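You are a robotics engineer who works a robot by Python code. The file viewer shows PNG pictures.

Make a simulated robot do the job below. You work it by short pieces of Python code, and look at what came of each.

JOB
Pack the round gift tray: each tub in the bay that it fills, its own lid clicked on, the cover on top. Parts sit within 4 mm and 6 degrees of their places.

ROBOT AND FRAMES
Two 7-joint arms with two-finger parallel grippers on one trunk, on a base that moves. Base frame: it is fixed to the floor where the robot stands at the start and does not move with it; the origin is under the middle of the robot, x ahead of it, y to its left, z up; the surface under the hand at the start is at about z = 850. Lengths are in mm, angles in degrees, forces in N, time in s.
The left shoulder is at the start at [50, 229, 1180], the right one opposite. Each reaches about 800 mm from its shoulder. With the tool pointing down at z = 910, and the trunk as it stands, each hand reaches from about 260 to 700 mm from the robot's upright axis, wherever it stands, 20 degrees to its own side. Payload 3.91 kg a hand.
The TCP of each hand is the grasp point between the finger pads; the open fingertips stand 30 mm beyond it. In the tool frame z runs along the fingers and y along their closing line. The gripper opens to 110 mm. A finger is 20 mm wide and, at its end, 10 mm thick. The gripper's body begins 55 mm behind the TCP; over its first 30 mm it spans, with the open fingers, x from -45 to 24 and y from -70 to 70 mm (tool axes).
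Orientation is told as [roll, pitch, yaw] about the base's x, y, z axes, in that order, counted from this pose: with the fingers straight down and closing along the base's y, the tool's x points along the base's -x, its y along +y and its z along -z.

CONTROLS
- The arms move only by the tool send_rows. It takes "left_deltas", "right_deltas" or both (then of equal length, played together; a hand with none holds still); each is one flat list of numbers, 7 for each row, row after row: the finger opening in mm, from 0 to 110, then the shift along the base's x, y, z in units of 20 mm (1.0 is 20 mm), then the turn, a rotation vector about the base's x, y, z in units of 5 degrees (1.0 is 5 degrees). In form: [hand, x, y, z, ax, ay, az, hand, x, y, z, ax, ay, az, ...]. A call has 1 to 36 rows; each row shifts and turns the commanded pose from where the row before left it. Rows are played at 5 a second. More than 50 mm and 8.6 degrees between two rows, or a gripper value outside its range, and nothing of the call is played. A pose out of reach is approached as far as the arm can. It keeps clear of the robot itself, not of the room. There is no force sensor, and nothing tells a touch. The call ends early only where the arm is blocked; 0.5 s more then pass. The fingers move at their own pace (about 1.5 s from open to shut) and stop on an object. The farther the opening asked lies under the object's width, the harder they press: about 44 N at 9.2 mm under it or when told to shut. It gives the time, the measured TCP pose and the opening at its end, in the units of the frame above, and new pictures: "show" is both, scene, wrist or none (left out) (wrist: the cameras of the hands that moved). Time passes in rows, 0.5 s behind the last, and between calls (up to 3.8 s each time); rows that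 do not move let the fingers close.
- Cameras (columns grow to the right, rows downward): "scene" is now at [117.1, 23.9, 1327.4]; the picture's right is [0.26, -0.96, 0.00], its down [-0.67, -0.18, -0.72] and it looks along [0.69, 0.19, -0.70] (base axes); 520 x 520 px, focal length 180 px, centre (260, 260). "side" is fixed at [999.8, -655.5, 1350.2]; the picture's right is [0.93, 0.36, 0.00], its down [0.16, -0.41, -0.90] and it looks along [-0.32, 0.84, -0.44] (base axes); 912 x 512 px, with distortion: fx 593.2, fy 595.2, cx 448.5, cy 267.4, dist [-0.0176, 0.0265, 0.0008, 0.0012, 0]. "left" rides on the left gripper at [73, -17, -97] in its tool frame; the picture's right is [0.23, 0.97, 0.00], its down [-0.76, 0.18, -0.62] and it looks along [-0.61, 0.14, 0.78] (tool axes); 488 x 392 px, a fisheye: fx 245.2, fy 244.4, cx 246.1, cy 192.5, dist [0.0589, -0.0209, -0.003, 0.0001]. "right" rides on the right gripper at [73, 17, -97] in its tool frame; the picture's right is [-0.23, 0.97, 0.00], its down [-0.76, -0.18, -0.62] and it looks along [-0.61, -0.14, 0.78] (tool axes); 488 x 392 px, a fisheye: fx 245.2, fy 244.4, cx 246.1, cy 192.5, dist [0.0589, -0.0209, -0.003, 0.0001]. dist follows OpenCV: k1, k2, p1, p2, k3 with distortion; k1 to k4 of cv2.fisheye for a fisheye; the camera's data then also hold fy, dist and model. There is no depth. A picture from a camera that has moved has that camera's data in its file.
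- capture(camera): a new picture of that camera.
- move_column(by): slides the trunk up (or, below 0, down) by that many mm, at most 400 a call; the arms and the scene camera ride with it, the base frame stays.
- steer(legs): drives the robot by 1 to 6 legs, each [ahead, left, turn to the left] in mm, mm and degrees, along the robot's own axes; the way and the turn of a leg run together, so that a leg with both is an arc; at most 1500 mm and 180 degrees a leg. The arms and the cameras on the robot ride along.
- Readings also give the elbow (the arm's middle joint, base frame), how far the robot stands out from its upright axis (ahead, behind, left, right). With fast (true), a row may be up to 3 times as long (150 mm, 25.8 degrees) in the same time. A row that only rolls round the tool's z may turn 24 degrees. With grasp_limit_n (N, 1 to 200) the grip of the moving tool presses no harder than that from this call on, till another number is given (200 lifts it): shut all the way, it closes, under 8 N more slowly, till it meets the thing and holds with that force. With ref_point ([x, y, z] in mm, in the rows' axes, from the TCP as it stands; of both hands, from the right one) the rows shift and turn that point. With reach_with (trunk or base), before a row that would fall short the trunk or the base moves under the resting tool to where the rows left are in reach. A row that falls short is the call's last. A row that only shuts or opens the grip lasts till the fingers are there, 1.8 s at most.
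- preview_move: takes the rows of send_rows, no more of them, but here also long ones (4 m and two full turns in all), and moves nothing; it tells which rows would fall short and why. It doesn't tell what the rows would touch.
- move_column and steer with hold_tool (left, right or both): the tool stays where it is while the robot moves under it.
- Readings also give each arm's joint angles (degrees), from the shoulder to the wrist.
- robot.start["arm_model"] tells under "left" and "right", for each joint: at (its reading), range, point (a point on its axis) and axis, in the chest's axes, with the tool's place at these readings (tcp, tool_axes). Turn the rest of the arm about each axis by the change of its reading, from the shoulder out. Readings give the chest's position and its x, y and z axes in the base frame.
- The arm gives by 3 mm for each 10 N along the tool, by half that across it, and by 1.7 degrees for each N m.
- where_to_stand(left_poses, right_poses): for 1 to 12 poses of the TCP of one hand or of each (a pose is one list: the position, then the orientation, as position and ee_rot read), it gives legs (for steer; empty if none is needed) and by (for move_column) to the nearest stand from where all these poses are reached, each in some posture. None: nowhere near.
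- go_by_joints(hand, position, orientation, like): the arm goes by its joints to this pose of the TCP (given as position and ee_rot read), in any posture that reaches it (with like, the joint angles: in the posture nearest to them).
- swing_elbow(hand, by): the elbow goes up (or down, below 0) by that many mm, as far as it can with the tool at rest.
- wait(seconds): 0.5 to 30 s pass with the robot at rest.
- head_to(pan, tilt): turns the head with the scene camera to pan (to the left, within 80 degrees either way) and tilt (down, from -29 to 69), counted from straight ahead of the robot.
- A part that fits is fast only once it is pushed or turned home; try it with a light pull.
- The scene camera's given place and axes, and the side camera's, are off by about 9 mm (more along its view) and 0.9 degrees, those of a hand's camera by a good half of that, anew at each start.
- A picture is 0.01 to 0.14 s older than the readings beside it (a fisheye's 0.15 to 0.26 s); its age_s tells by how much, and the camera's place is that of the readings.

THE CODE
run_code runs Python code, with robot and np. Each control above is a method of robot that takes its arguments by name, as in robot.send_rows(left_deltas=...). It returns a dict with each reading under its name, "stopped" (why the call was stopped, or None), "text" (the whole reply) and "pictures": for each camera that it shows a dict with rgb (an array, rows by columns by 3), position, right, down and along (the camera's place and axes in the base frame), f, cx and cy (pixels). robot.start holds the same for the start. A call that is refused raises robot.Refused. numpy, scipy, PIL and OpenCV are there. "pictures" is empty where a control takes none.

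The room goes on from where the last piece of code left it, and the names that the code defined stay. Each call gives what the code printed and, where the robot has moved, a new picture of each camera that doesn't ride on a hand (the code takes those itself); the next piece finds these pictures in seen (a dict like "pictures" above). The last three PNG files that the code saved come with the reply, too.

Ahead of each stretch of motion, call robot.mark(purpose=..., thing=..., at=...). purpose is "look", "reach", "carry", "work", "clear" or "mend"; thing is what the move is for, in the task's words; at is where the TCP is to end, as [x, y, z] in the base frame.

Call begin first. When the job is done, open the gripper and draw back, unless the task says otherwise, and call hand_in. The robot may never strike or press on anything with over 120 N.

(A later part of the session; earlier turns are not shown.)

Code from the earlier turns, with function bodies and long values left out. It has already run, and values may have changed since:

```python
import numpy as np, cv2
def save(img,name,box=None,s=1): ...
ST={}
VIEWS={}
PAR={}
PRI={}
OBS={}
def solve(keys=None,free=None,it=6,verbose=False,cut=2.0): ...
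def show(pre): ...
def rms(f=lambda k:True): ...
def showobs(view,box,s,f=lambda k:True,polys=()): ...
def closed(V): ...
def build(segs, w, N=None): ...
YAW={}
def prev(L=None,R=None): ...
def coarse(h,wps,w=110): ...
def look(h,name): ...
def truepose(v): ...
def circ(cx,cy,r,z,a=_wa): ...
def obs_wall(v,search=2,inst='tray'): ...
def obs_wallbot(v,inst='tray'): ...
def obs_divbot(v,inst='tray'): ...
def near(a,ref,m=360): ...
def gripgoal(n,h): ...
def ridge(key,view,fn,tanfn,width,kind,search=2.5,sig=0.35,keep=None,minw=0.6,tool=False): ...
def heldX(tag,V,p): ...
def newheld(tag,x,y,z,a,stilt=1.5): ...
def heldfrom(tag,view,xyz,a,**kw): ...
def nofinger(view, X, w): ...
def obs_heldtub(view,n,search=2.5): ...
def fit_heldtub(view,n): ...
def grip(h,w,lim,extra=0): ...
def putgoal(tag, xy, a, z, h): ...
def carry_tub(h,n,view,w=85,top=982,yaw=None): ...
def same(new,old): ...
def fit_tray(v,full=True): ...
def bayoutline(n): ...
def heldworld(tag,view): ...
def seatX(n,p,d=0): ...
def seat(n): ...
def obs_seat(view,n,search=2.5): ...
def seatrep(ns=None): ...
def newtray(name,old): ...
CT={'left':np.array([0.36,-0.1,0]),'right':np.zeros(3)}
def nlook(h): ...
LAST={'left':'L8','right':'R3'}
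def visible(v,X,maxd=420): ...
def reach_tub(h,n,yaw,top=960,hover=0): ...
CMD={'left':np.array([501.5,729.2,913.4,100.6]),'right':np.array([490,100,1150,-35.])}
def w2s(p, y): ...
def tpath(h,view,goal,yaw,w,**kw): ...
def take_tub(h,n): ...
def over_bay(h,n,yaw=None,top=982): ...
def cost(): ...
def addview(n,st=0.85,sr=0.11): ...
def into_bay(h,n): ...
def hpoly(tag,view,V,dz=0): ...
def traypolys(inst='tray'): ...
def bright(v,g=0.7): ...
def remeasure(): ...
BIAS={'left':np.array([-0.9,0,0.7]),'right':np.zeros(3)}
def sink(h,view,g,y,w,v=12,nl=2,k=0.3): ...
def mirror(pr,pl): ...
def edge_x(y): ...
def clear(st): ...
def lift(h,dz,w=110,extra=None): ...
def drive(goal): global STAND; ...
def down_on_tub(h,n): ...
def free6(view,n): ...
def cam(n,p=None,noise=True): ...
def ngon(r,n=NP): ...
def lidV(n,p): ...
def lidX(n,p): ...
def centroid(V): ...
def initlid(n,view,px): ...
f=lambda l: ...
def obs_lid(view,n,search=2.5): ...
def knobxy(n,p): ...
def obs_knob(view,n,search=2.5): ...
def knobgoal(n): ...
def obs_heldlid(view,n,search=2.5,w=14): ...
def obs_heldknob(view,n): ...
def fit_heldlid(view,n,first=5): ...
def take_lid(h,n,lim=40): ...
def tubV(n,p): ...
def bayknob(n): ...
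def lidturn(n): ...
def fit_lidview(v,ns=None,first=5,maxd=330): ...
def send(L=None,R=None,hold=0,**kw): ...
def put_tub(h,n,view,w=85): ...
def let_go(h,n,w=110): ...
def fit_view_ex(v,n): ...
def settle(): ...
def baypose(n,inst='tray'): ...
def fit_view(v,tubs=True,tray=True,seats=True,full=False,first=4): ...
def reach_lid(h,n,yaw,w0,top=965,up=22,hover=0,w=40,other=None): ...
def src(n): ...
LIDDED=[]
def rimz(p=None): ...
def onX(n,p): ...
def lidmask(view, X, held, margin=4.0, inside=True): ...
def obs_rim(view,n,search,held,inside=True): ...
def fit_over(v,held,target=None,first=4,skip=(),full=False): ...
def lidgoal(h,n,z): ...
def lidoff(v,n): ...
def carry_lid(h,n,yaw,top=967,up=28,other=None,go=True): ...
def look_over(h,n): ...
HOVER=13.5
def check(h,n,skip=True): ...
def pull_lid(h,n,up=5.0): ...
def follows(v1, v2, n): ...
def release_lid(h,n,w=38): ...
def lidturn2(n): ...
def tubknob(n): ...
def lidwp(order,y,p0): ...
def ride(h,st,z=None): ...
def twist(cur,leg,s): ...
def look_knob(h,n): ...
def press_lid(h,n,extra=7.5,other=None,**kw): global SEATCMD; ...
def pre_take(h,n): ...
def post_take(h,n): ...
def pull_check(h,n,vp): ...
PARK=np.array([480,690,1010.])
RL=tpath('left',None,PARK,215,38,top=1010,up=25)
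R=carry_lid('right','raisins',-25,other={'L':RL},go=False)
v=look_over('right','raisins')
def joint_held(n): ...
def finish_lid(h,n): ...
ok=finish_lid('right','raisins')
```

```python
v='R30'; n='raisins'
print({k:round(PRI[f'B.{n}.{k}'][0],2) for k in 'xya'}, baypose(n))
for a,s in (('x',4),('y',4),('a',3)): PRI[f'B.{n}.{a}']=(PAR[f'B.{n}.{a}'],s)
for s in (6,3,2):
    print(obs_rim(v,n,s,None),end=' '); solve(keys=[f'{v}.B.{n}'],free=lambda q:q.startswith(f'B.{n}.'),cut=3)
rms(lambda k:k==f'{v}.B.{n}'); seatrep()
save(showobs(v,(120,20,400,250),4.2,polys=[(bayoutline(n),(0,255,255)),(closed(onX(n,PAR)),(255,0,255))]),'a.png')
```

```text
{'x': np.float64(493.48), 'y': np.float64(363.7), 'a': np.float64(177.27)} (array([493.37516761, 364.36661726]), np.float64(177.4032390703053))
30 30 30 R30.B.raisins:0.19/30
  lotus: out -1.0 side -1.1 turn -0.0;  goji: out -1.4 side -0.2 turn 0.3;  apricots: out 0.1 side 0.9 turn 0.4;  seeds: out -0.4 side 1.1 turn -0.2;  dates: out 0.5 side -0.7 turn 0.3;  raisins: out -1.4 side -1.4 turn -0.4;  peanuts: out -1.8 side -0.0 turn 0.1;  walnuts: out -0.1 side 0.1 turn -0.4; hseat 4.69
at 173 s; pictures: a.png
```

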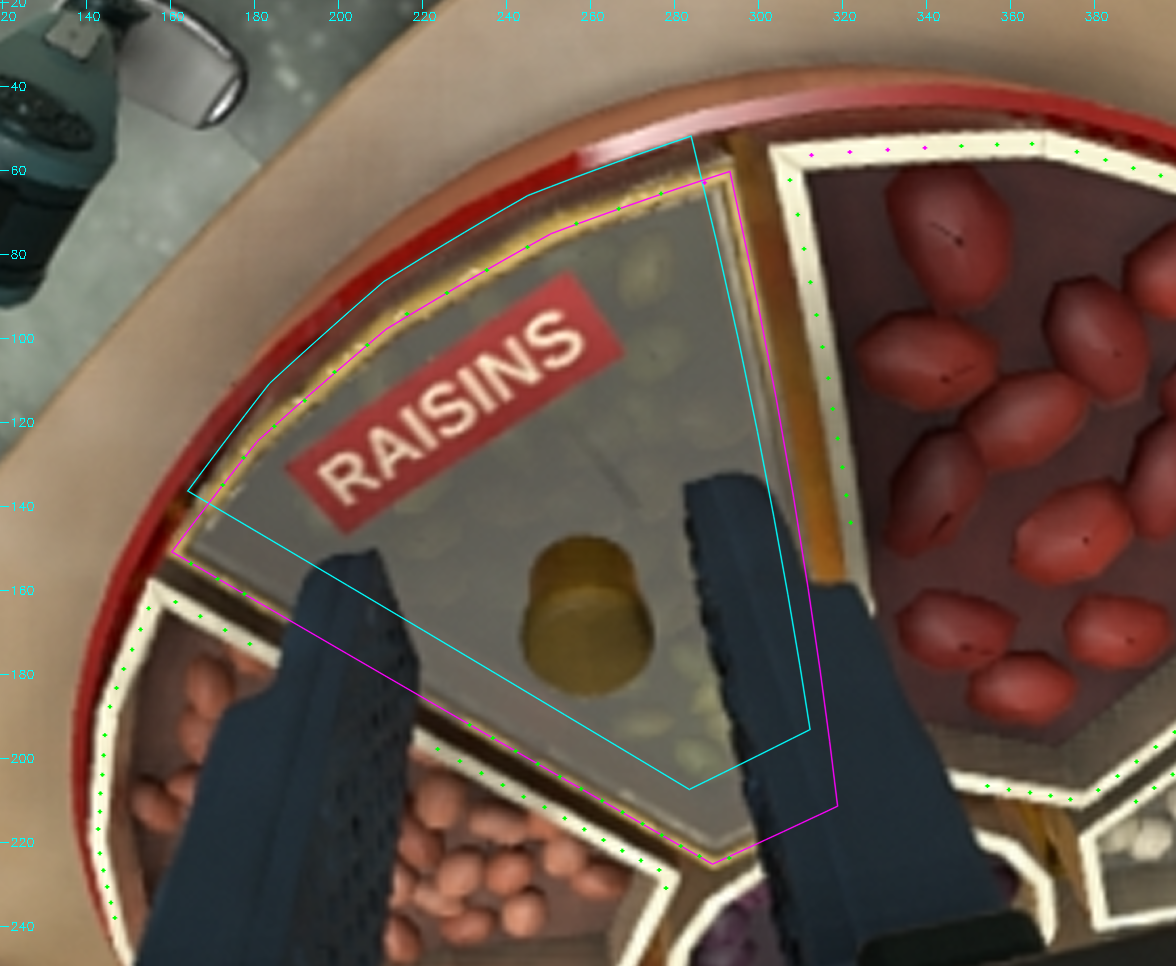

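```python
BIAS['right']=np.array([0.0,-0.3,-1.3]); GAP=2.8
def release_lid(h,n,w=38):
    dz=SEATCMD[2]+0.6-CMD[h][2]; R=np.vstack([build([(0,2,[0,0,dz],[0,0,0])],0),[[w,0,0,0,0,0,0.]]])
    robot.mark(purpose='clear',thing=n+' lid',at=(SEATCMD).tolist())
    send(**{h[0].upper():R})
    for k in [k for k in OBS if k.endswith('.B.'+n)]: del OBS[k]
    for a,s in (('x',3),('y',3),('a',2)): PRI[f'B.{n}.{a}']=(PAR[f'B.{n}.{a}'],s)
    LIDDED.append(n); v=nlook(h); VIEWS[v]['w']=w
    for a in 'xyz': PRI[f'v.{v}.t{a}']=(0,1.5)
    fit_over(v,None,None,skip=(n,))
    for s in (6,3,2):
        k=obs_rim(v,n,s,None)
        if k: solve(keys=[f'{v}.B.{n}'],free=lambda q:q.startswith(f'B.{n}.'),cut=3)
    rms(lambda k:k==f'{v}.B.{n}'); seatrep([n])
    save(showobs(v,(60,0,440,260),3.2),'a.png'); return v
def go_knob(h,n,yaw,w=38,go=True):
    g=knobgoal(n); R=tpath(h,None,g-BIAS[h],yaw,w,top=965,up=20,lead=1)
    kw={h[0].upper():R}; t=prev(**kw)['text']; print(len(R),g.round(1),round(yaw,1),t); assert 'every row' in t
    if not go: return R
    robot.mark(purpose='reach',thing=n+' lid',at=g.tolist()); send(**kw); settle()
    return look_knob(h,n)
def take(h,n):
    pre_take(h,n); grip(h,0,40); return post_take(h,n)
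R=go_knob('right','peanuts',-24,go=False)
p=CMD['right'][:3]+np.cumsum(R[:,1:4],0)*20; print(p.round(0))
print(prev(R=coarse('right',[(np.r_[CMD['right'][:2],965],-24),(knobgoal('peanuts')+[0,0,73],-24),(knobgoal('peanuts'),-24),(knobgoal('peanuts')+[0,0,75],-24),(np.r_[tubknob('peanuts'),967],-170),(np.r_[tubknob('peanuts'),925],-170)],0))['text'])
```

```text
23 [ 631.4 -188.7  892. ] -24 every row is in reach
[[ 484.  364.  948.]
 [ 484.  364.  965.]
 [ 487.  352.  965.]
 [ 496.  321.  965.]
 [ 506.  282.  965.]
 [ 517.  243.  965.]
 [ 527.  204.  965.]
 [ 538.  166.  965.]
 [ 548.  127.  965.]
 [ 558.   88.  965.]
 [ 569.   49.  965.]
 [ 579.   10.  965.]
 [ 590.  -29.  965.]
 [ 600.  -68.  965.]
 [ 611. -106.  965.]
 [ 621. -145.  965.]
 [ 630. -177.  965.]
 [ 633. -189.  960.]
 [ 633. -189.  946.]
 [ 633. -189.  929.]
 [ 633. -189.  912.]
 [ 633. -189.  899.]
 [ 633. -189.  893.]]
every row is in reach
at 173 s; pictures: scene, side
```

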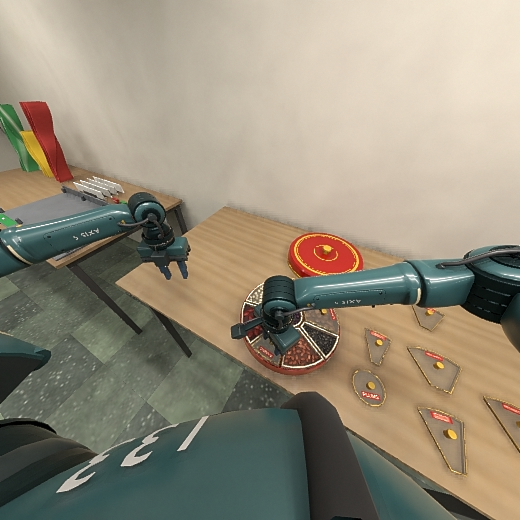

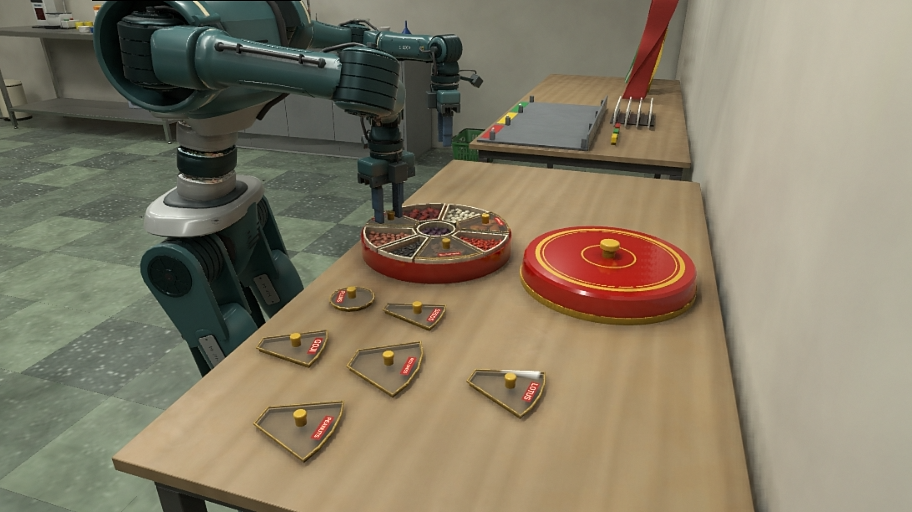

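```python
d=go_knob('right','peanuts',-24)
if abs(d[0])<2.5 and abs(d[1])<3 and -1.8<d[2]<2.5: take('right','peanuts')
```

```text
23 [ 631.4 -188.7  892. ] -24 every row is in reach
23 rows; t 177.9 stopped None base [178.7, 238.2, 15.8] chest [180.3, 243.2, 1249.6]
  left [480.4, 690.8, 1008.7] [0.0, -0.7, -144.9] w 38.1 q [58.9, 69.5, -62.3, 109.3, -99.9, 92.0, 56.3] elb [193.9, 781.1, 1192.8]
  right [632.0, -187.8, 892.1] [-0.3, -0.1, -24.2] w 37.3 q [89.7, 91.3, -121.1, 95.4, -93.4, 58.9, -134.9] elb [385.0, -259.0, 1238.8]
R31 tcp [ 632.6 -187.   892.8] [-0.24, -0.06, -24.24]
R31.D.peanuts:0.31/51  R31.K.peanuts:0.90/11  R31.D.dates:0.12/39
true [ 630.86 -188.01  892.19] [-0.21, -0.09, -24.3]
off (tool x,y,z) [-0.8  0.5  0.2]
1 rows; t 179.1 stopped None base [178.7, 238.2, 15.8] chest [180.3, 243.2, 1249.6]
  left [480.4, 690.8, 1008.7] [0.0, -0.7, -144.9] w 38.1 q [58.9, 69.5, -62.3, 109.3, -99.9, 92.0, 56.3] elb [193.9, 781.1, 1192.8]
  right [632.3, -188.0, 892.3] [-0.3, -0.1, -24.2] w 14.1 q [89.7, 91.3, -121.1, 95.3, -93.4, 58.9, -135.0] elb [385.0, -259.0, 1238.8]
R32 tcp [ 632.6 -187.   892.9] [-0.24, -0.08, -24.25]
67 R32.G.peanuts:0.15/67
a=28.91(0.12)  rx=-0.21(0.24)  ry=0.21(0.38)  x=-5.29(0.06)  y=-3.20(0.11)  z=-33.05(0.17)
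   knob in hand [  0.73   0.13 -33.08]
at 179 s; pictures: scene, side, b.png
```

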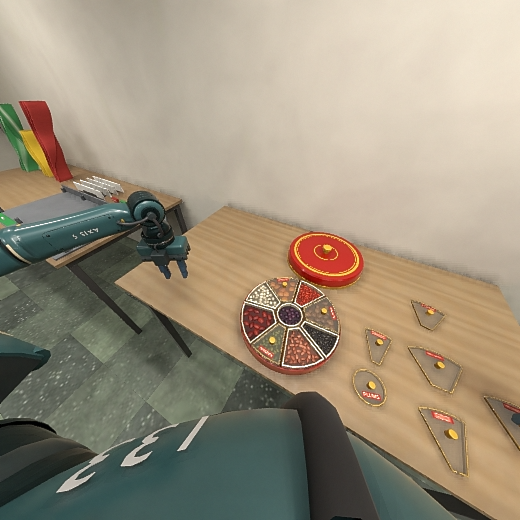

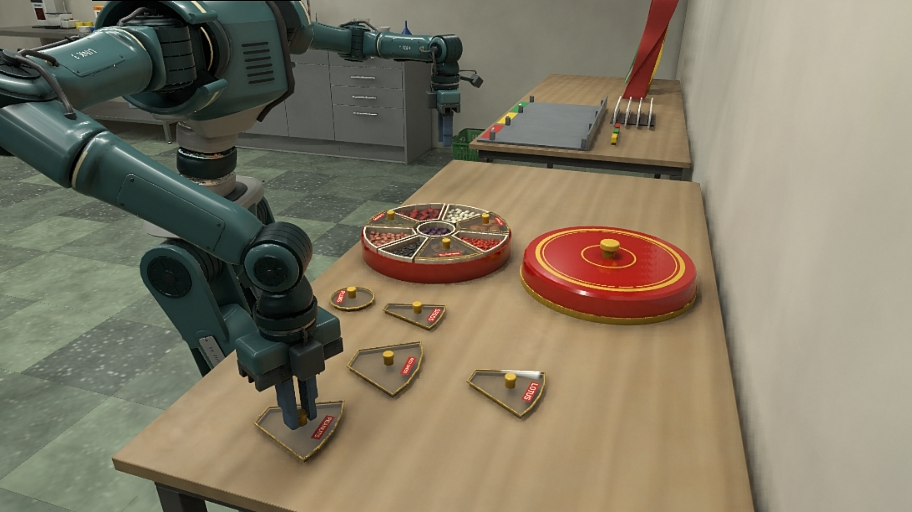

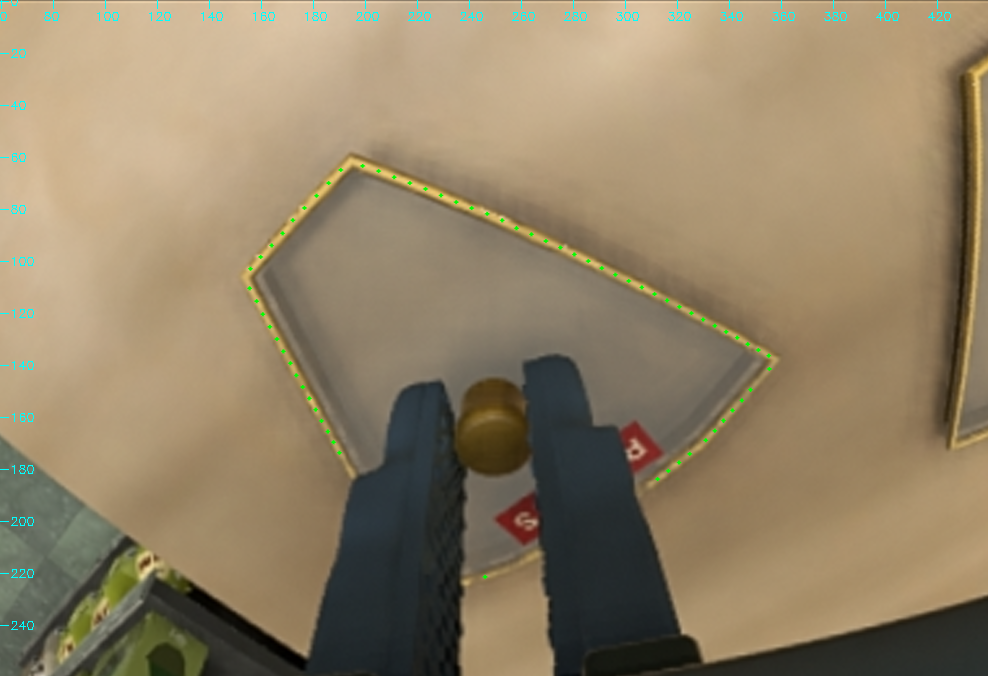

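```python
def look_over(h,n):
    v=nlook(h); fit_heldlid(v,n,3); joint_held(n)
    for a in 'xyz': PRI[f'v.{v}.t{a}']=(0,1.5)
    fit_over(v,n,n); d=lidoff(v,n)
    save(showobs(v,(60,0,440,260),3.2),'a.png'); return v
def pull_lid(h,n,up=6.0):
    dz=SEATCMD[2]+up-CMD[h][2]
    send(**{h[0].upper():build([(0,3,[0,0,dz],[0,0,0])],0)}); settle()
    print('cmd',CMD[h].round(1),'reads',ST[h+'_position'])
carry_lid('right','peanuts',-170); v=look_over('right','peanuts')
```

```text
22 [511.4 297.  943.8] -169.8 every row is in reach
22 rows; t 183.9 stopped None base [178.7, 238.2, 15.8] chest [180.0, 243.5, 1252.5]
  left [480.4, 690.9, 1008.6] [0.0, -0.6, -144.9] w 38.1 q [58.4, 69.5, -62.3, 109.2, -100.3, 91.7, 56.2] elb [198.2, 782.1, 1194.4]
  right [510.6, 295.2, 943.6] [-0.1, 0.4, -169.6] w 14.0 q [80.7, 23.2, -103.8, 115.5, -105.8, 78.0, 100.5] elb [594.7, 15.3, 1199.9]
R33 tcp [511.9 295.7 944.8] [-0.26, 0.22, -169.6]
64 R33.G.peanuts:0.25/64
a=29.07(0.12)  rx=0.05(0.26)  ry=-0.02(0.30)  x=-5.06(0.06)  y=-3.15(0.11)  z=-33.36(0.18)
   knob in hand [  0.96   0.2  -33.35]
R32.G.peanuts:0.20/67  R33.G.peanuts:0.28/64
a=28.99(0.09)  rx=-0.12(0.18)  ry=0.07(0.24)  x=-5.18(0.04)  y=-3.17(0.08)  z=-33.17(0.13)
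R33.G.peanuts:0.28/64  R33.B.lotus:0.11/25  R33.B.seeds:0.12/40  R33.B.dates:0.22/72  R33.B.raisins:0.46/46  R33.B.peanuts:0.39/19  R33.B.plums:0.16/28
true [510.2  295.66 943.75] [-0.36, 0.37, -169.6]
peanuts lid vs tub: out/side/up [ 1.57  0.15 13.41] turn 0.24 ridge z range 12.8 14.0
at 184 s; pictures: scene, side, a.png
```

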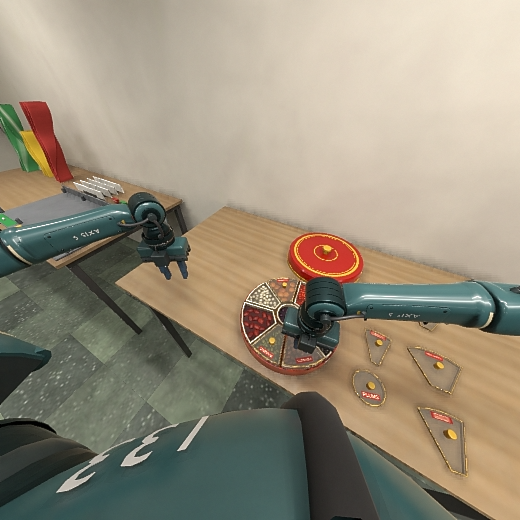

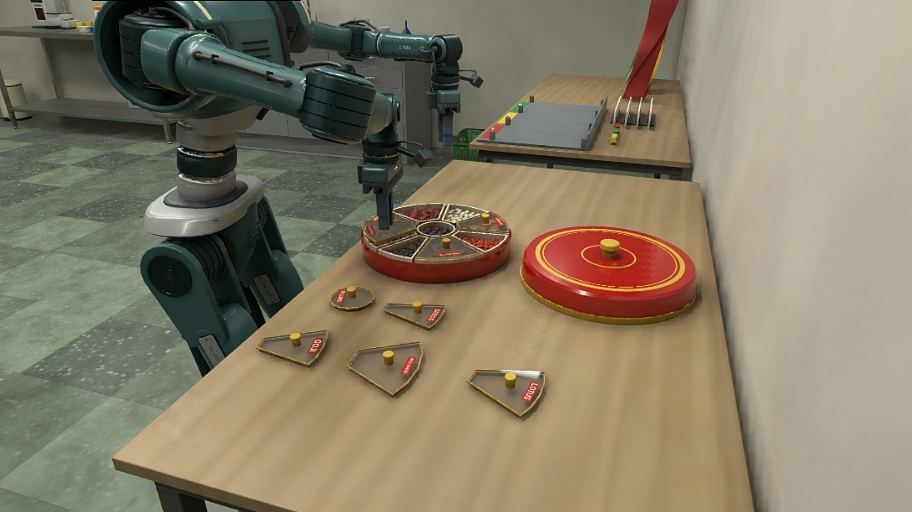

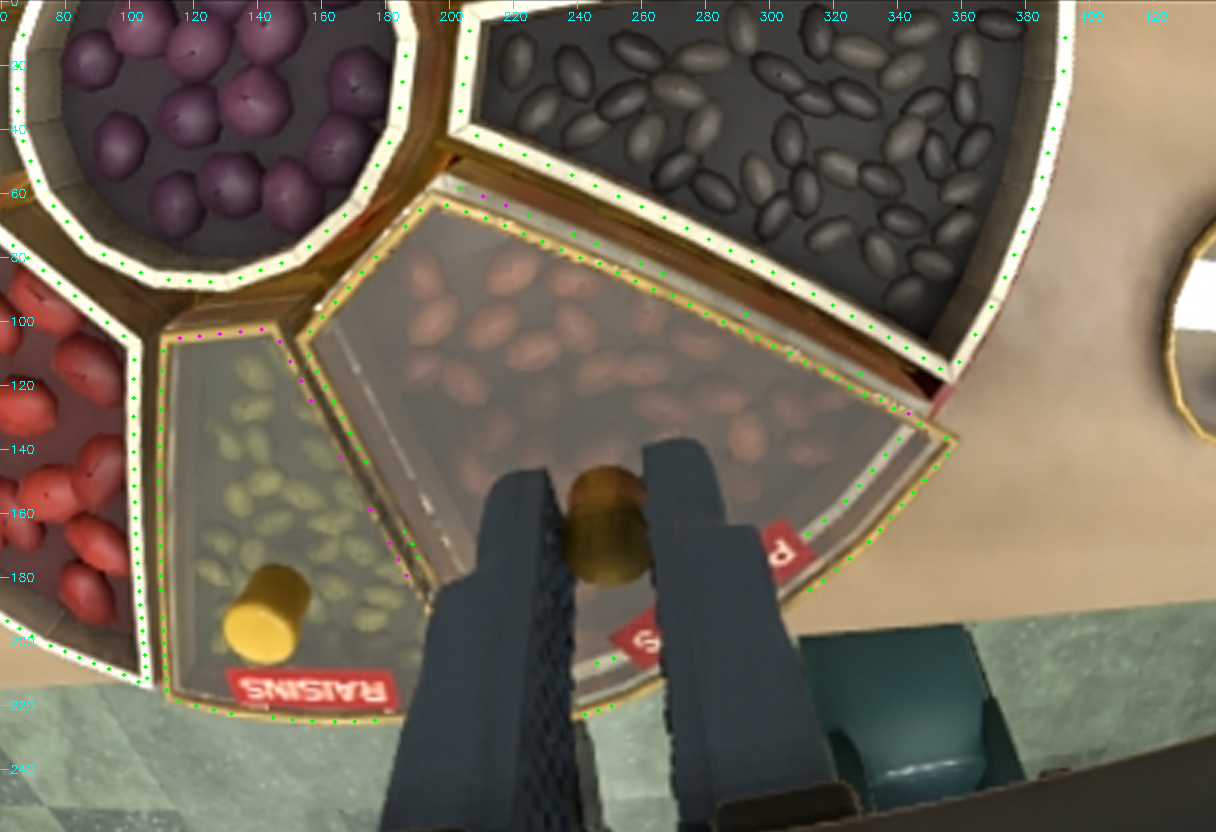

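```python
def height_of(n):
    ks=[k for k in OBS if k.endswith('.B.'+n)]; bak={k:PAR[k] for k in PAR if k.startswith(f'B.{n}.')}
    PRI[f'B.{n}.dz']=(0,5); solve(keys=ks,free=lambda q:q.startswith(f'B.{n}.'),cut=3); rms(lambda k:k in ks); show(f'B.{n}.'); dz=PAR[f'B.{n}.dz']
    PRI[f'B.{n}.dz']=(0,0.05); PAR.update(bak); return dz
height_of('raisins'); height_of('walnuts')
ok=finish_lid('right','peanuts'); print(ok)
```

```text
R30.B.raisins:0.25/30  R33.B.raisins:0.40/46
a=177.05(0.10)  dz=0.27(0.08)  x=494.64(0.05)  y=366.03(0.06)
R23.B.walnuts:0.29/42  R24.B.walnuts:0.25/26
a=301.97(0.11)  dz=-0.33(0.13)  x=639.82(0.08)  y=279.69(0.07)
shift [  1.28   1.38 -10.96] -0.24
5 rows; t 185.6 stopped None base [178.7, 238.1, 15.7] chest [179.1, 243.2, 1252.0]
  left [478.8, 689.3, 1008.1] [0.0, -0.6, -144.9] w 38.1 q [58.3, 69.5, -62.3, 109.2, -100.3, 91.6, 56.2] elb [198.2, 782.1, 1194.4]
  right [512.9, 298.1, 932.9] [-0.2, 0.3, -170.0] w 14.0 q [79.5, 22.6, -104.5, 113.9, -107.1, 77.2, 100.3] elb [594.6, 19.0, 1195.4]
cmd [ 513.4  298.3  926.6 -169.9] reads [512.8, 298.2, 932.9]
R34 tcp [513.4 297.8 933.3] [-0.18, 0.33, -170.02]
60 R34.G.peanuts:0.21/60
a=29.02(0.14)  rx=0.07(0.27)  ry=-0.38(0.29)  x=-5.00(0.06)  y=-3.21(0.11)  z=-33.45(0.17)
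   knob in hand [  1.01   0.13 -33.41]
R34.G.peanuts:0.21/60  R34.B.lotus:0.11/21  R34.B.seeds:0.13/40  R34.B.dates:0.23/67  R34.B.raisins:0.40/46  R34.B.plums:0.13/30
true [511.48 297.7  933.29] [-0.27, 0.4, -170.04]
peanuts lid vs tub: out/side/up [-0.58 -0.64  2.66] turn -0.16 ridge z range 2.4 2.8
3 rows; t 187.1 stopped None base [178.7, 238.2, 15.8] chest [180.8, 242.5, 1251.7]
  left [480.3, 689.3, 1007.9] [0.0, -0.6, -144.9] w 38.1 q [58.4, 69.5, -62.2, 109.2, -100.2, 91.8, 56.2] elb [198.2, 782.1, 1194.4]
  right [513.8, 298.3, 937.5] [-0.2, 0.1, -170.0] w 14.0 q [79.9, 22.8, -103.9, 114.3, -106.2, 77.8, 100.2] elb [595.0, 17.1, 1194.5]
cmd [ 513.4  298.3  940.1 -169.9] reads [513.8, 298.3, 937.5]
R35 tcp [513.1 298.3 938.5] [-0.27, -0.07, -170.03]
56 R35.G.peanuts:0.18/56
a=28.96(0.13)  rx=0.01(0.25)  ry=-0.65(0.28)  x=-4.94(0.06)  y=-3.11(0.11)  z=-33.32(0.17)
   knob in hand [  1.08   0.22 -33.25]
R35.G.peanuts:0.18/56  R35.B.lotus:0.13/24  R35.B.seeds:0.12/40  R35.B.dates:0.21/70  R35.B.raisins:0.35/45  R35.B.plums:0.12/30
true [512.04 297.86 938.07] [-0.27, 0.08, -170.04]
peanuts lid vs tub: out/side/up [-0.84 -0.44  7.54] turn -0.22 ridge z range 7.1 8.3
peanuts: 4284 px; shift if left behind 2.5 px; best share -0.1 (0 = tub rose with the lid); err at 0 2.0, at 1 24.7
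3 rows; t 188.7 stopped None base [178.7, 238.2, 15.8] chest [180.9, 242.6, 1251.9]
  left [480.4, 689.4, 1007.4] [0.0, -0.7, -144.9] w 38.1 q [58.4, 69.5, -62.2, 109.2, -100.2, 91.7, 56.2] elb [198.2, 782.1, 1194.4]
  right [513.7, 296.8, 932.4] [-0.2, 0.1, -170.1] w 37.8 q [79.4, 22.8, -104.2, 113.9, -106.9, 77.4, 100.1] elb [596.5, 14.9, 1194.8]
R36 tcp [512.3 297.5 934.2] [-0.27, 0.04, -170.08]
R36.B.lotus:0.11/21  R36.B.seeds:0.11/40  R36.B.dates:0.23/68  R36.B.raisins:0.39/39  R36.B.plums:0.13/30
true [512.39 297.91 933.19] [-0.3, 0.13, -170.08]
R36.B.peanuts:0.21/44
  peanuts: out -2.4 side -0.5 turn -0.2; hseat 4.69
True
at 189 s; pictures: scene, side, b.png, a.png
```

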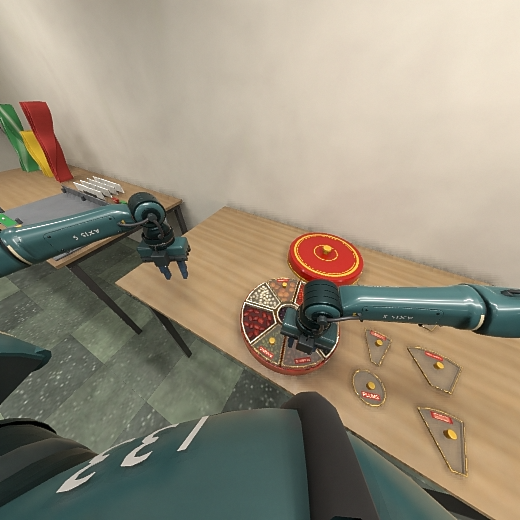

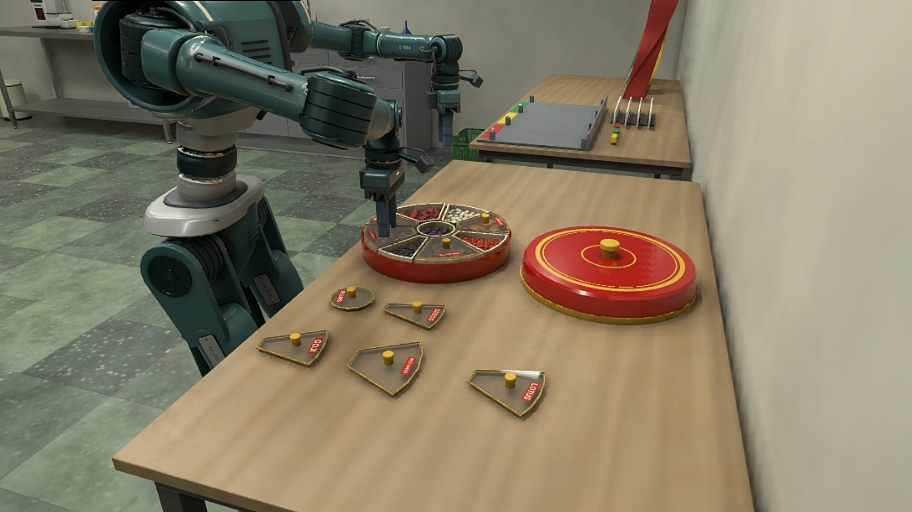

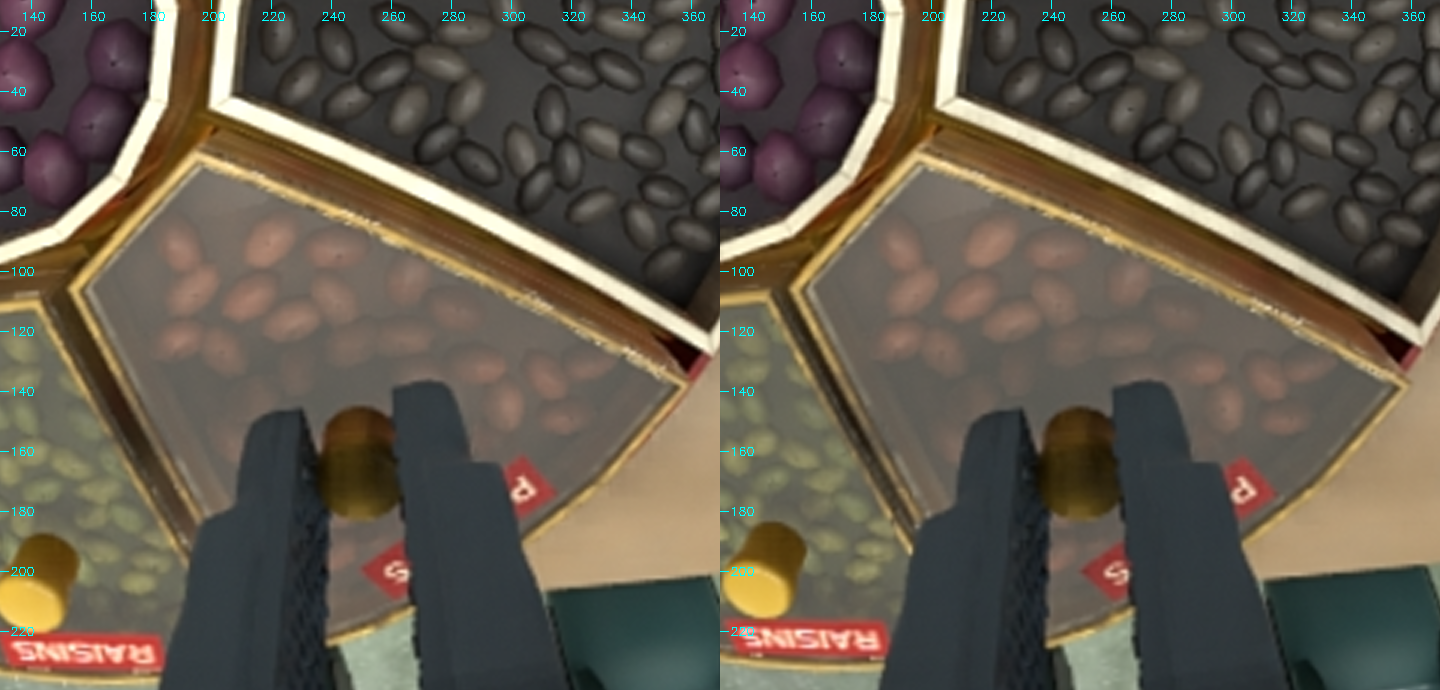

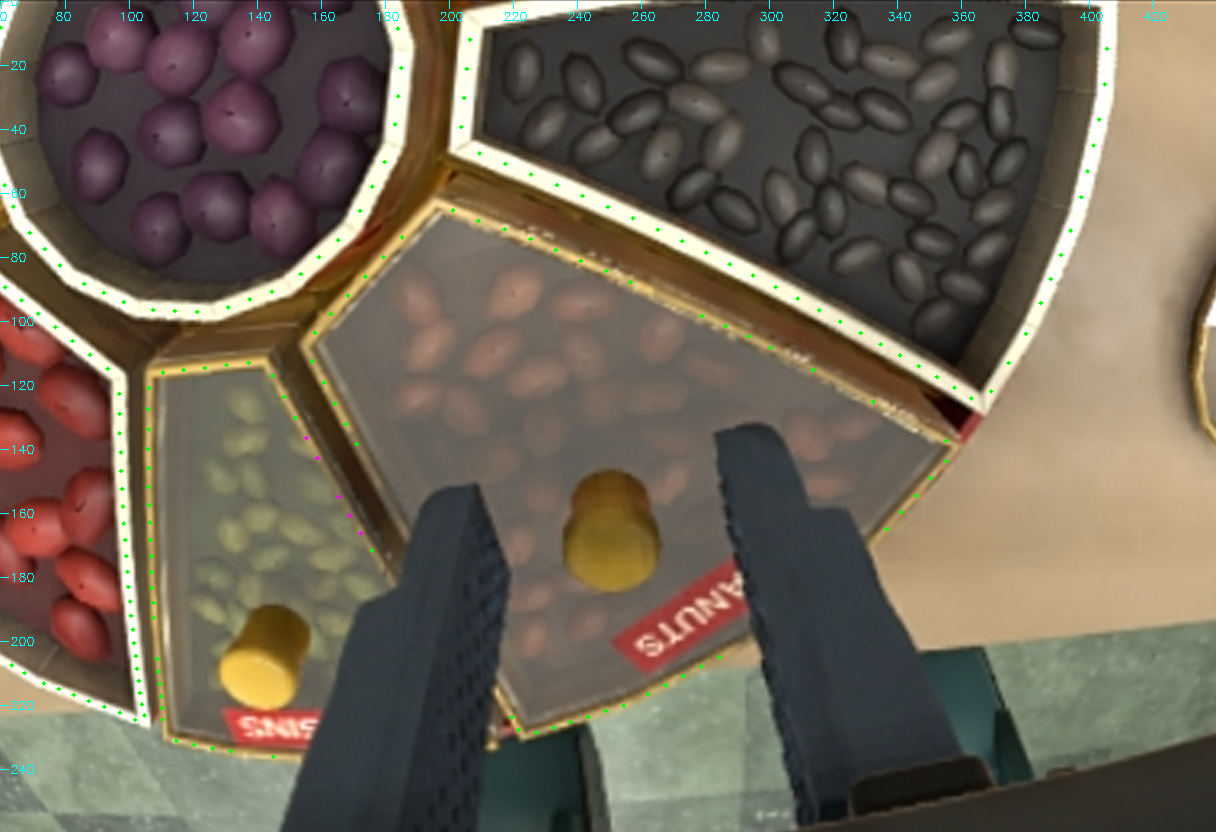

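```python
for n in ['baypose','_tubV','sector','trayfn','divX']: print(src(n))
show('T.'); show('tray.'); show('S.'); print([k for k in PAR if not k.startswith(('v.','B.','D.','H.','m.','b.','K.'))])
```

```text
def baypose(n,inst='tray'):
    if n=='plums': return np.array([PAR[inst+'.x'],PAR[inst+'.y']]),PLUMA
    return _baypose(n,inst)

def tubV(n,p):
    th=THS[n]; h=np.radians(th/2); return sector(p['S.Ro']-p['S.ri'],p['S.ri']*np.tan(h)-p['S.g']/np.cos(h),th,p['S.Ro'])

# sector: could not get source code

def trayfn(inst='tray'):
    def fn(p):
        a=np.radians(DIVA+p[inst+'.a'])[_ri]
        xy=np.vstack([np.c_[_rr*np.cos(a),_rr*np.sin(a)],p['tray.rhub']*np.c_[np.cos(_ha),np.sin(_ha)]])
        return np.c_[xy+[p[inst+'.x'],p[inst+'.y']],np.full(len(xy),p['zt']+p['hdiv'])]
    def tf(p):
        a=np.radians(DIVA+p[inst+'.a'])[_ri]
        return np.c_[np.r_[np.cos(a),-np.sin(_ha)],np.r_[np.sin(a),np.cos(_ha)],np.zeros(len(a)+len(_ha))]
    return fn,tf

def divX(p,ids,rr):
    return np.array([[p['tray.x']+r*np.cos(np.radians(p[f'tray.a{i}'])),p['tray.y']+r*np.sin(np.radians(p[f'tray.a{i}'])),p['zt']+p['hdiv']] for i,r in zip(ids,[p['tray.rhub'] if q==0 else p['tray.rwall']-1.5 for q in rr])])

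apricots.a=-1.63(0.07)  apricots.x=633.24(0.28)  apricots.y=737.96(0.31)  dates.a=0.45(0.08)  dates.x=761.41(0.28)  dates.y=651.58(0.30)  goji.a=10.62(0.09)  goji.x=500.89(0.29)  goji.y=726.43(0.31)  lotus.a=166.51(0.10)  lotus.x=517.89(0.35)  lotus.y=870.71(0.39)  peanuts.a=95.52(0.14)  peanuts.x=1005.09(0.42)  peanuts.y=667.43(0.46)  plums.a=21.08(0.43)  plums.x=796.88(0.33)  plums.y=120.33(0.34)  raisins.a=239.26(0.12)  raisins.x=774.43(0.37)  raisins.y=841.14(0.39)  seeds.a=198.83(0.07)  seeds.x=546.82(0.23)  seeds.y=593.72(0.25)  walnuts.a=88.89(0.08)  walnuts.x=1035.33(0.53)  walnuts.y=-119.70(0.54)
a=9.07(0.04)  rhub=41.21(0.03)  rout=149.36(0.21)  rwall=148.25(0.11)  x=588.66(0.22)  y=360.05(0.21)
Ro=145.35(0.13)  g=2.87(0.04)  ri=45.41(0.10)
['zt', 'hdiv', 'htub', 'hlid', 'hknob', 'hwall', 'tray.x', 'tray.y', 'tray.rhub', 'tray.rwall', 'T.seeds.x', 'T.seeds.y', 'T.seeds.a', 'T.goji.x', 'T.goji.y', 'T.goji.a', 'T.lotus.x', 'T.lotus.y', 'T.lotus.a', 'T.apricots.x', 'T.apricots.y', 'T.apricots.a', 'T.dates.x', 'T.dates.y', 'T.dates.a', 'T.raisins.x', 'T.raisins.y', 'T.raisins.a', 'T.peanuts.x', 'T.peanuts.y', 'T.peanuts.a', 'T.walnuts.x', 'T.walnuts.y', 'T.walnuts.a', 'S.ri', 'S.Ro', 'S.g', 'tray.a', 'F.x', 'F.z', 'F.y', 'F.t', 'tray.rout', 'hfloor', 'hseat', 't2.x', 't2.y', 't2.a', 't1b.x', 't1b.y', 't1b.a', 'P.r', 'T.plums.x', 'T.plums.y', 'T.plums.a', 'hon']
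at 189 s; pictures: none, as the robot has not moved
```

```python
def release_lid(h,n,w=38):
    p,a=heldworld('D'+n,LAST[h]); b,ba=baypose(n); e=b-p[:2]; e=e*(0.8 if np.linalg.norm(e)>0.8 else 0); print('centre by',e.round(1))
    dz=SEATCMD[2]+0.6-CMD[h][2]; R=np.vstack([build([(0,2,[0,0,dz],[0,0,0]),(0,1,[*e,0],[0,0,0])],0),[[w,0,0,0,0,0,0.]]])
    robot.mark(purpose='clear',thing=n+' lid',at=(SEATCMD+[*e,0]).tolist())
    send(**{h[0].upper():R})
    for k in [k for k in OBS if k.endswith('.B.'+n)]: del OBS[k]
    PAR[f'B.{n}.x'],PAR[f'B.{n}.y']=p[:2]+e
    if n=='plums': PAR['B.plums.a']=a
    for a,s in (('x',3),('y',3),('a',2)): PRI[f'B.{n}.{a}']=(PAR[f'B.{n}.{a}'],s)
    LIDDED.append(n); v=nlook(h); VIEWS[v]['w']=w
    for a in 'xyz': PRI[f'v.{v}.t{a}']=(0,1.5)
    fit_over(v,None,None,skip=(n,))
    for s in (6,3,2):
        k=obs_rim(v,n,s,None)
        if k: solve(keys=[f'{v}.B.{n}'],free=lambda q:q.startswith(f'B.{n}.'),cut=3)
    rms(lambda k:k==f'{v}.B.{n}'); seatrep([n])
    save(showobs(v,(60,0,440,260),3.2),'a.png'); return v
def carry_lid(h,n,yaw,top=969,up=28,other=None,go=True,lead=1):
    y0=YAW[h]; YAW[h]=yaw; g,y=lidgoal(h,n,rimz()+HOVER); YAW[h]=y0
    R=tpath(h,None,g-BIAS[h],y,0,top=top,up=up,lead=lead)
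    kw={h[0].upper():R}; kw.update(other or {})
    t=prev(**kw)['text']; print(len(R),g.round(1),round(y,1),t); assert 'every row' in t
    if not go: return R
    robot.mark(purpose='carry',thing=n+' lid',at=(g-[0,0,HOVER-2.3]).tolist())
    send(**kw); CT[h]=np.zeros(3); settle()
def fetch(h,n,yaw=None):
    yaw=round(YAW[h]) if yaw is None else yaw
    d=go_knob(h,n,yaw)
    if not(abs(d[0])<2.5 and abs(d[1])<3 and -1.8<d[2]<2.5): print('OFF THE KNOB'); return None
    take(h,n); carry_lid(h,n,yaw+lidturn2(n)); return look_over(h,n)
v=fetch('right','dates')
```

```text
18 [676.4 -36.8 892. ] -170 every row is in reach
18 rows; t 192.7 stopped None base [178.7, 238.2, 15.8] chest [180.5, 244.1, 1247.7]
  left [480.3, 689.4, 1007.5] [0.0, -0.6, -144.9] w 38.1 q [58.8, 69.5, -62.0, 109.3, -99.9, 92.3, 56.3] elb [191.0, 778.4, 1191.4]
  right [676.5, -37.3, 890.5] [-0.2, 0.0, -170.1] w 37.8 q [81.9, 71.9, -111.3, 98.8, -97.5, 61.7, 35.2] elb [474.2, -212.7, 1225.0]
R37 tcp [676.6 -37.8 891.6] [-0.24, 0.07, -169.99]
R37.D.seeds:0.36/62  R37.K.seeds:0.33/24  R37.D.dates:0.22/61  R37.K.dates:1.29/5  R37.D.plums:0.61/15
true [676.2  -37.23 891.21] [-0.19, -0.01, -169.99]
off (tool x,y,z) [ 0.2  0.3 -0.8]
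1 rows; t 194.0 stopped None base [178.7, 238.2, 15.8] chest [180.6, 244.1, 1247.7]
  left [480.0, 689.3, 1007.8] [0.0, -0.7, -144.9] w 38.1 q [58.8, 69.5, -62.0, 109.3, -99.9, 92.3, 56.3] elb [191.0, 778.4, 1191.4]
  right [676.6, -37.1, 890.8] [-0.2, 0.1, -170.0] w 13.6 q [81.9, 71.9, -111.3, 98.9, -97.5, 61.7, 35.2] elb [475.6, -214.5, 1222.9]
R38 tcp [676.6 -37.9 891.7] [-0.26, 0.09, -169.99]
70 R38.G.dates:0.19/70
a=176.94(0.25)  rx=0.38(0.59)  ry=-0.18(0.19)  x=5.38(0.06)  y=-0.23(0.24)  z=-32.36(0.12)
   knob in hand [ -0.11   0.07 -32.38]
21 [523.1 437.1 943.1] -46.0 every row is in reach
21 rows; t 198.6 stopped None base [178.7, 238.2, 15.8] chest [180.6, 242.1, 1253.0]
  left [480.1, 689.3, 1007.8] [0.0, -0.7, -144.9] w 38.1 q [58.7, 69.5, -62.8, 109.2, -100.2, 91.4, 56.2] elb [194.5, 780.1, 1198.1]
  right [522.1, 436.9, 942.6] [-0.2, 0.0, -46.2] w 13.4 q [82.4, -2.5, -103.7, 84.5, -96.3, 76.2, -29.4] elb [576.7, 152.7, 1207.4]
R39 tcp [521.3 436.8 943.1] [-0.25, -0.08, -46.11]
57 R39.G.dates:0.33/57
a=176.67(0.27)  rx=0.55(0.62)  ry=-0.26(0.21)  x=5.40(0.07)  y=-0.38(0.24)  z=-32.46(0.14)
   knob in hand [ -0.09  -0.07 -32.48]
R38.G.dates:0.22/70  R39.G.dates:0.38/57
a=176.90(0.20)  rx=0.61(0.47)  ry=-0.17(0.14)  x=5.39(0.05)  y=-0.35(0.19)  z=-32.37(0.10)
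R39.G.dates:0.38/57  R39.B.lotus:0.10/38  R39.B.apricots:0.39/5  R39.B.raisins:0.14/21  R39.B.peanuts:0.20/23  R39.B.dates:0.08/10
true [521.19 436.05 943.02] [-0.21, -0.07, -46.12]
dates lid vs tub: out/side/up [ 0.34  2.38 13.44] turn -0.19 ridge z range 12.8 13.8
at 199 s; pictures: scene, side, b.png, a.png
```

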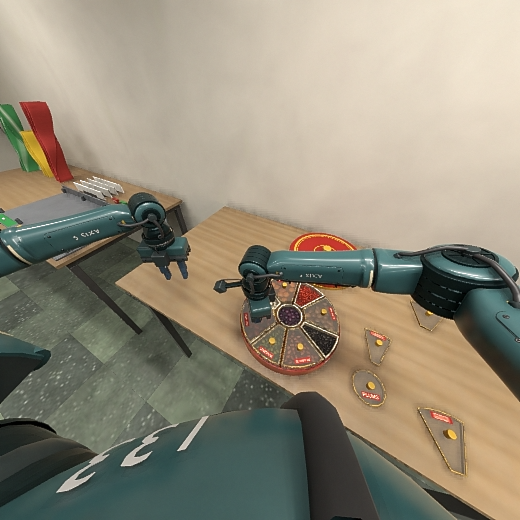

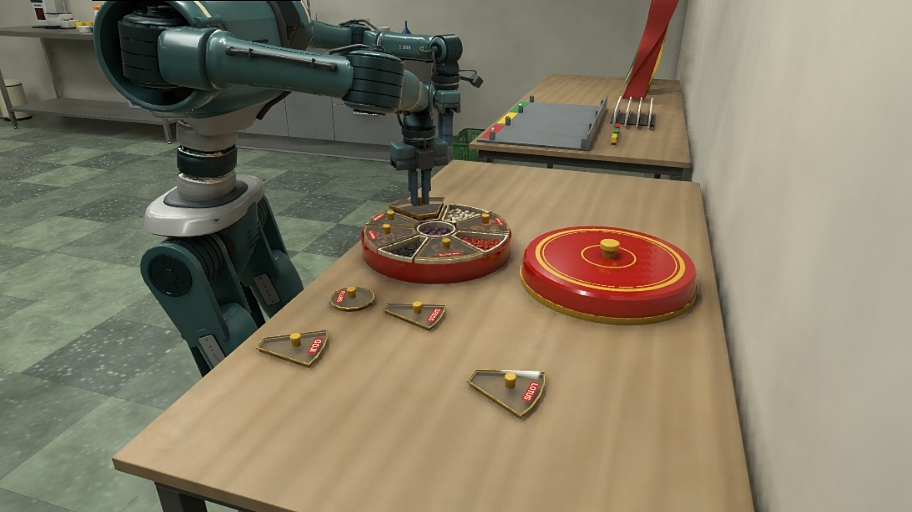

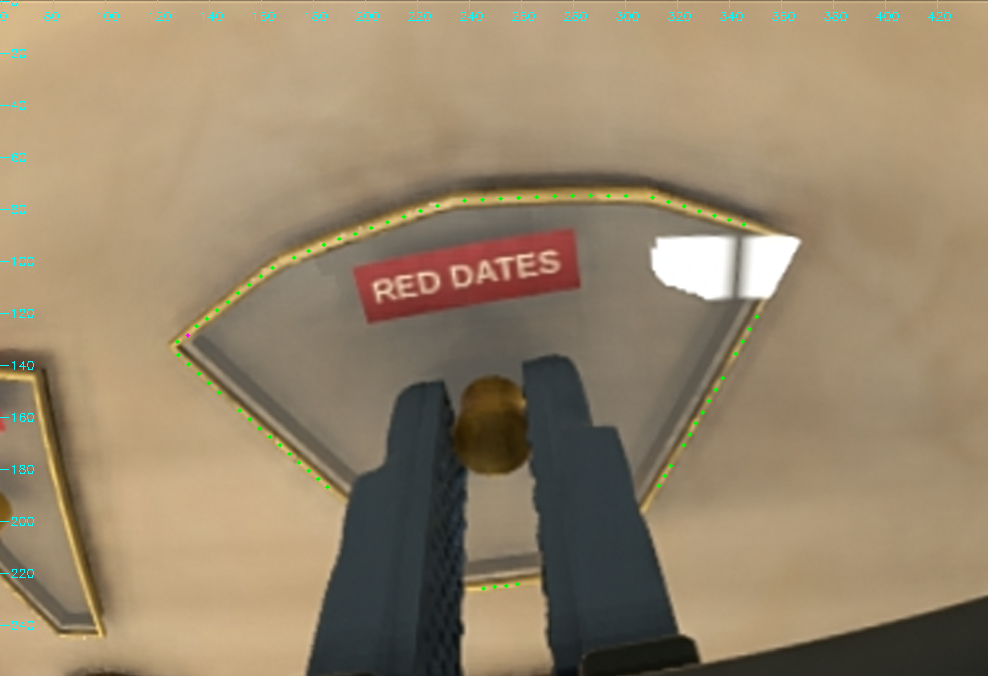

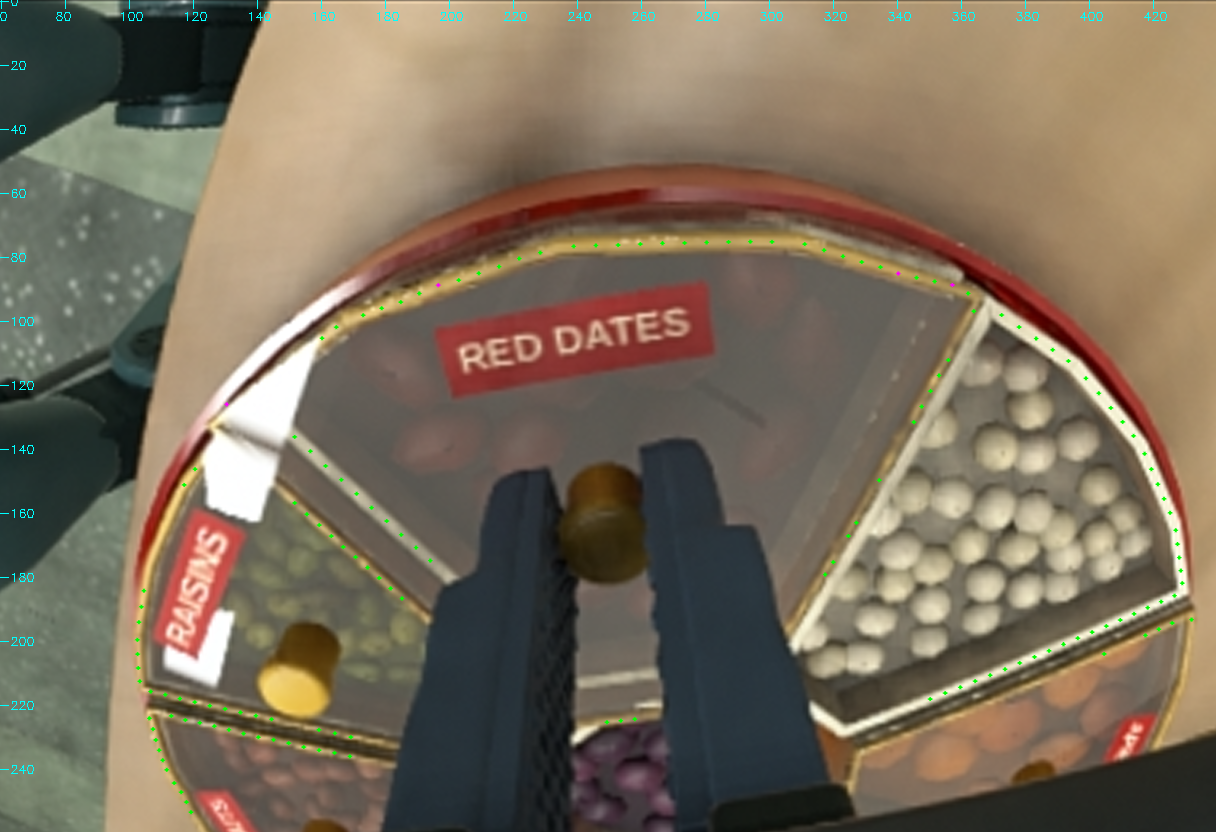

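```python
ok=finish_lid('right','dates'); print(ok)
```

```text
shift [  1.95   1.18 -11.03] 0.19
5 rows; t 200.4 stopped None base [178.7, 238.1, 15.7] chest [178.1, 242.3, 1253.5]
  left [480.4, 688.7, 1008.6] [0.0, -0.6, -144.9] w 38.1 q [58.7, 69.5, -62.8, 109.2, -100.2, 91.4, 56.2] elb [194.5, 780.2, 1199.2]
  right [524.9, 438.5, 932.7] [-0.1, -0.1, -46.2] w 13.4 q [81.2, -3.0, -104.5, 82.5, -97.0, 75.3, -30.5] elb [573.6, 151.1, 1200.1]
cmd [525.6 438.2 925.9 -45.7] reads [524.9, 438.5, 932.7]
R40 tcp [525.  437.7 932.1] [-0.17, 0.01, -46.08]
65 R40.G.dates:0.17/65
a=176.52(0.26)  rx=-0.10(0.61)  ry=-0.38(0.19)  x=5.43(0.07)  y=-0.42(0.24)  z=-32.76(0.13)
   knob in hand [ -0.05  -0.09 -32.8 ]
R40.G.dates:0.17/65  R40.B.lotus:0.16/44  R40.B.raisins:0.30/33  R40.B.peanuts:0.15/20
true [524.53 437.86 931.75] [-0.27, -0.09, -46.32]
dates lid vs tub: out/side/up [-0.55 -1.21  1.77] turn -0.77 ridge z range 1.1 2.3
3 rows; t 201.8 stopped None base [178.7, 238.2, 15.8] chest [180.4, 243.2, 1253.2]
  left [482.1, 689.6, 1007.6] [0.0, -0.6, -144.9] w 38.1 q [58.8, 69.5, -62.8, 109.2, -100.2, 91.5, 56.3] elb [192.9, 780.4, 1194.5]
  right [525.1, 437.3, 936.4] [-0.3, 0.0, -46.2] w 13.4 q [81.8, -2.7, -104.0, 83.2, -96.5, 75.7, -30.2] elb [574.6, 153.2, 1206.6]
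cmd [525.6 438.2 939.4 -45.7] reads [525.1, 437.2, 936.5]
R41 tcp [525.9 439.5 937.6] [-0.13, -0.04, -46.13]
60 R41.G.dates:0.17/60
a=176.56(0.26)  rx=0.21(0.61)  ry=-0.21(0.27)  x=5.43(0.07)  y=-0.40(0.24)  z=-32.56(0.13)
   knob in hand [ -0.06  -0.07 -32.58]
R41.G.dates:0.17/60  R41.B.lotus:0.13/33  R41.B.raisins:0.31/32  R41.B.peanuts:0.17/23
true [524.83 437.89 937.11] [-0.29, -0.11, -46.27]
dates lid vs tub: out/side/up [-0.72 -1.47  7.33] turn -0.68 ridge z range 7.0 7.6
dates: 4528 px; shift if left behind 3.9 px; best share 0.0 (0 = tub rose with the lid); err at 0 0.9, at 1 103.3
centre by [-1.4 -1. ]
3 rows; t 203.4 stopped None base [178.7, 238.2, 15.8] chest [180.3, 243.1, 1253.3]
  left [482.0, 689.6, 1007.3] [0.0, -0.7, -144.9] w 38.1 q [58.7, 69.5, -62.8, 109.2, -100.2, 91.4, 56.2] elb [192.9, 780.4, 1194.5]
  right [524.7, 438.0, 933.8] [-0.1, -0.1, -46.1] w 37.5 q [81.4, -2.7, -104.4, 83.3, -97.0, 75.3, -30.1] elb [576.0, 152.8, 1201.7]
R42 tcp [525.7 437.8 933.6] [-0.16, 0.01, -46.17]
R42.B.lotus:0.15/37  R42.B.raisins:0.31/27  R42.B.peanuts:0.17/15  R42.B.plums:0.07/6
true [523.99 437.35 933.08] [-0.23, -0.01, -46.28]
R42.B.dates:0.41/53
  dates: out -0.1 side -1.2 turn -0.4; hseat 4.69
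True
at 203 s; pictures: scene, side, b.png, a.png
```

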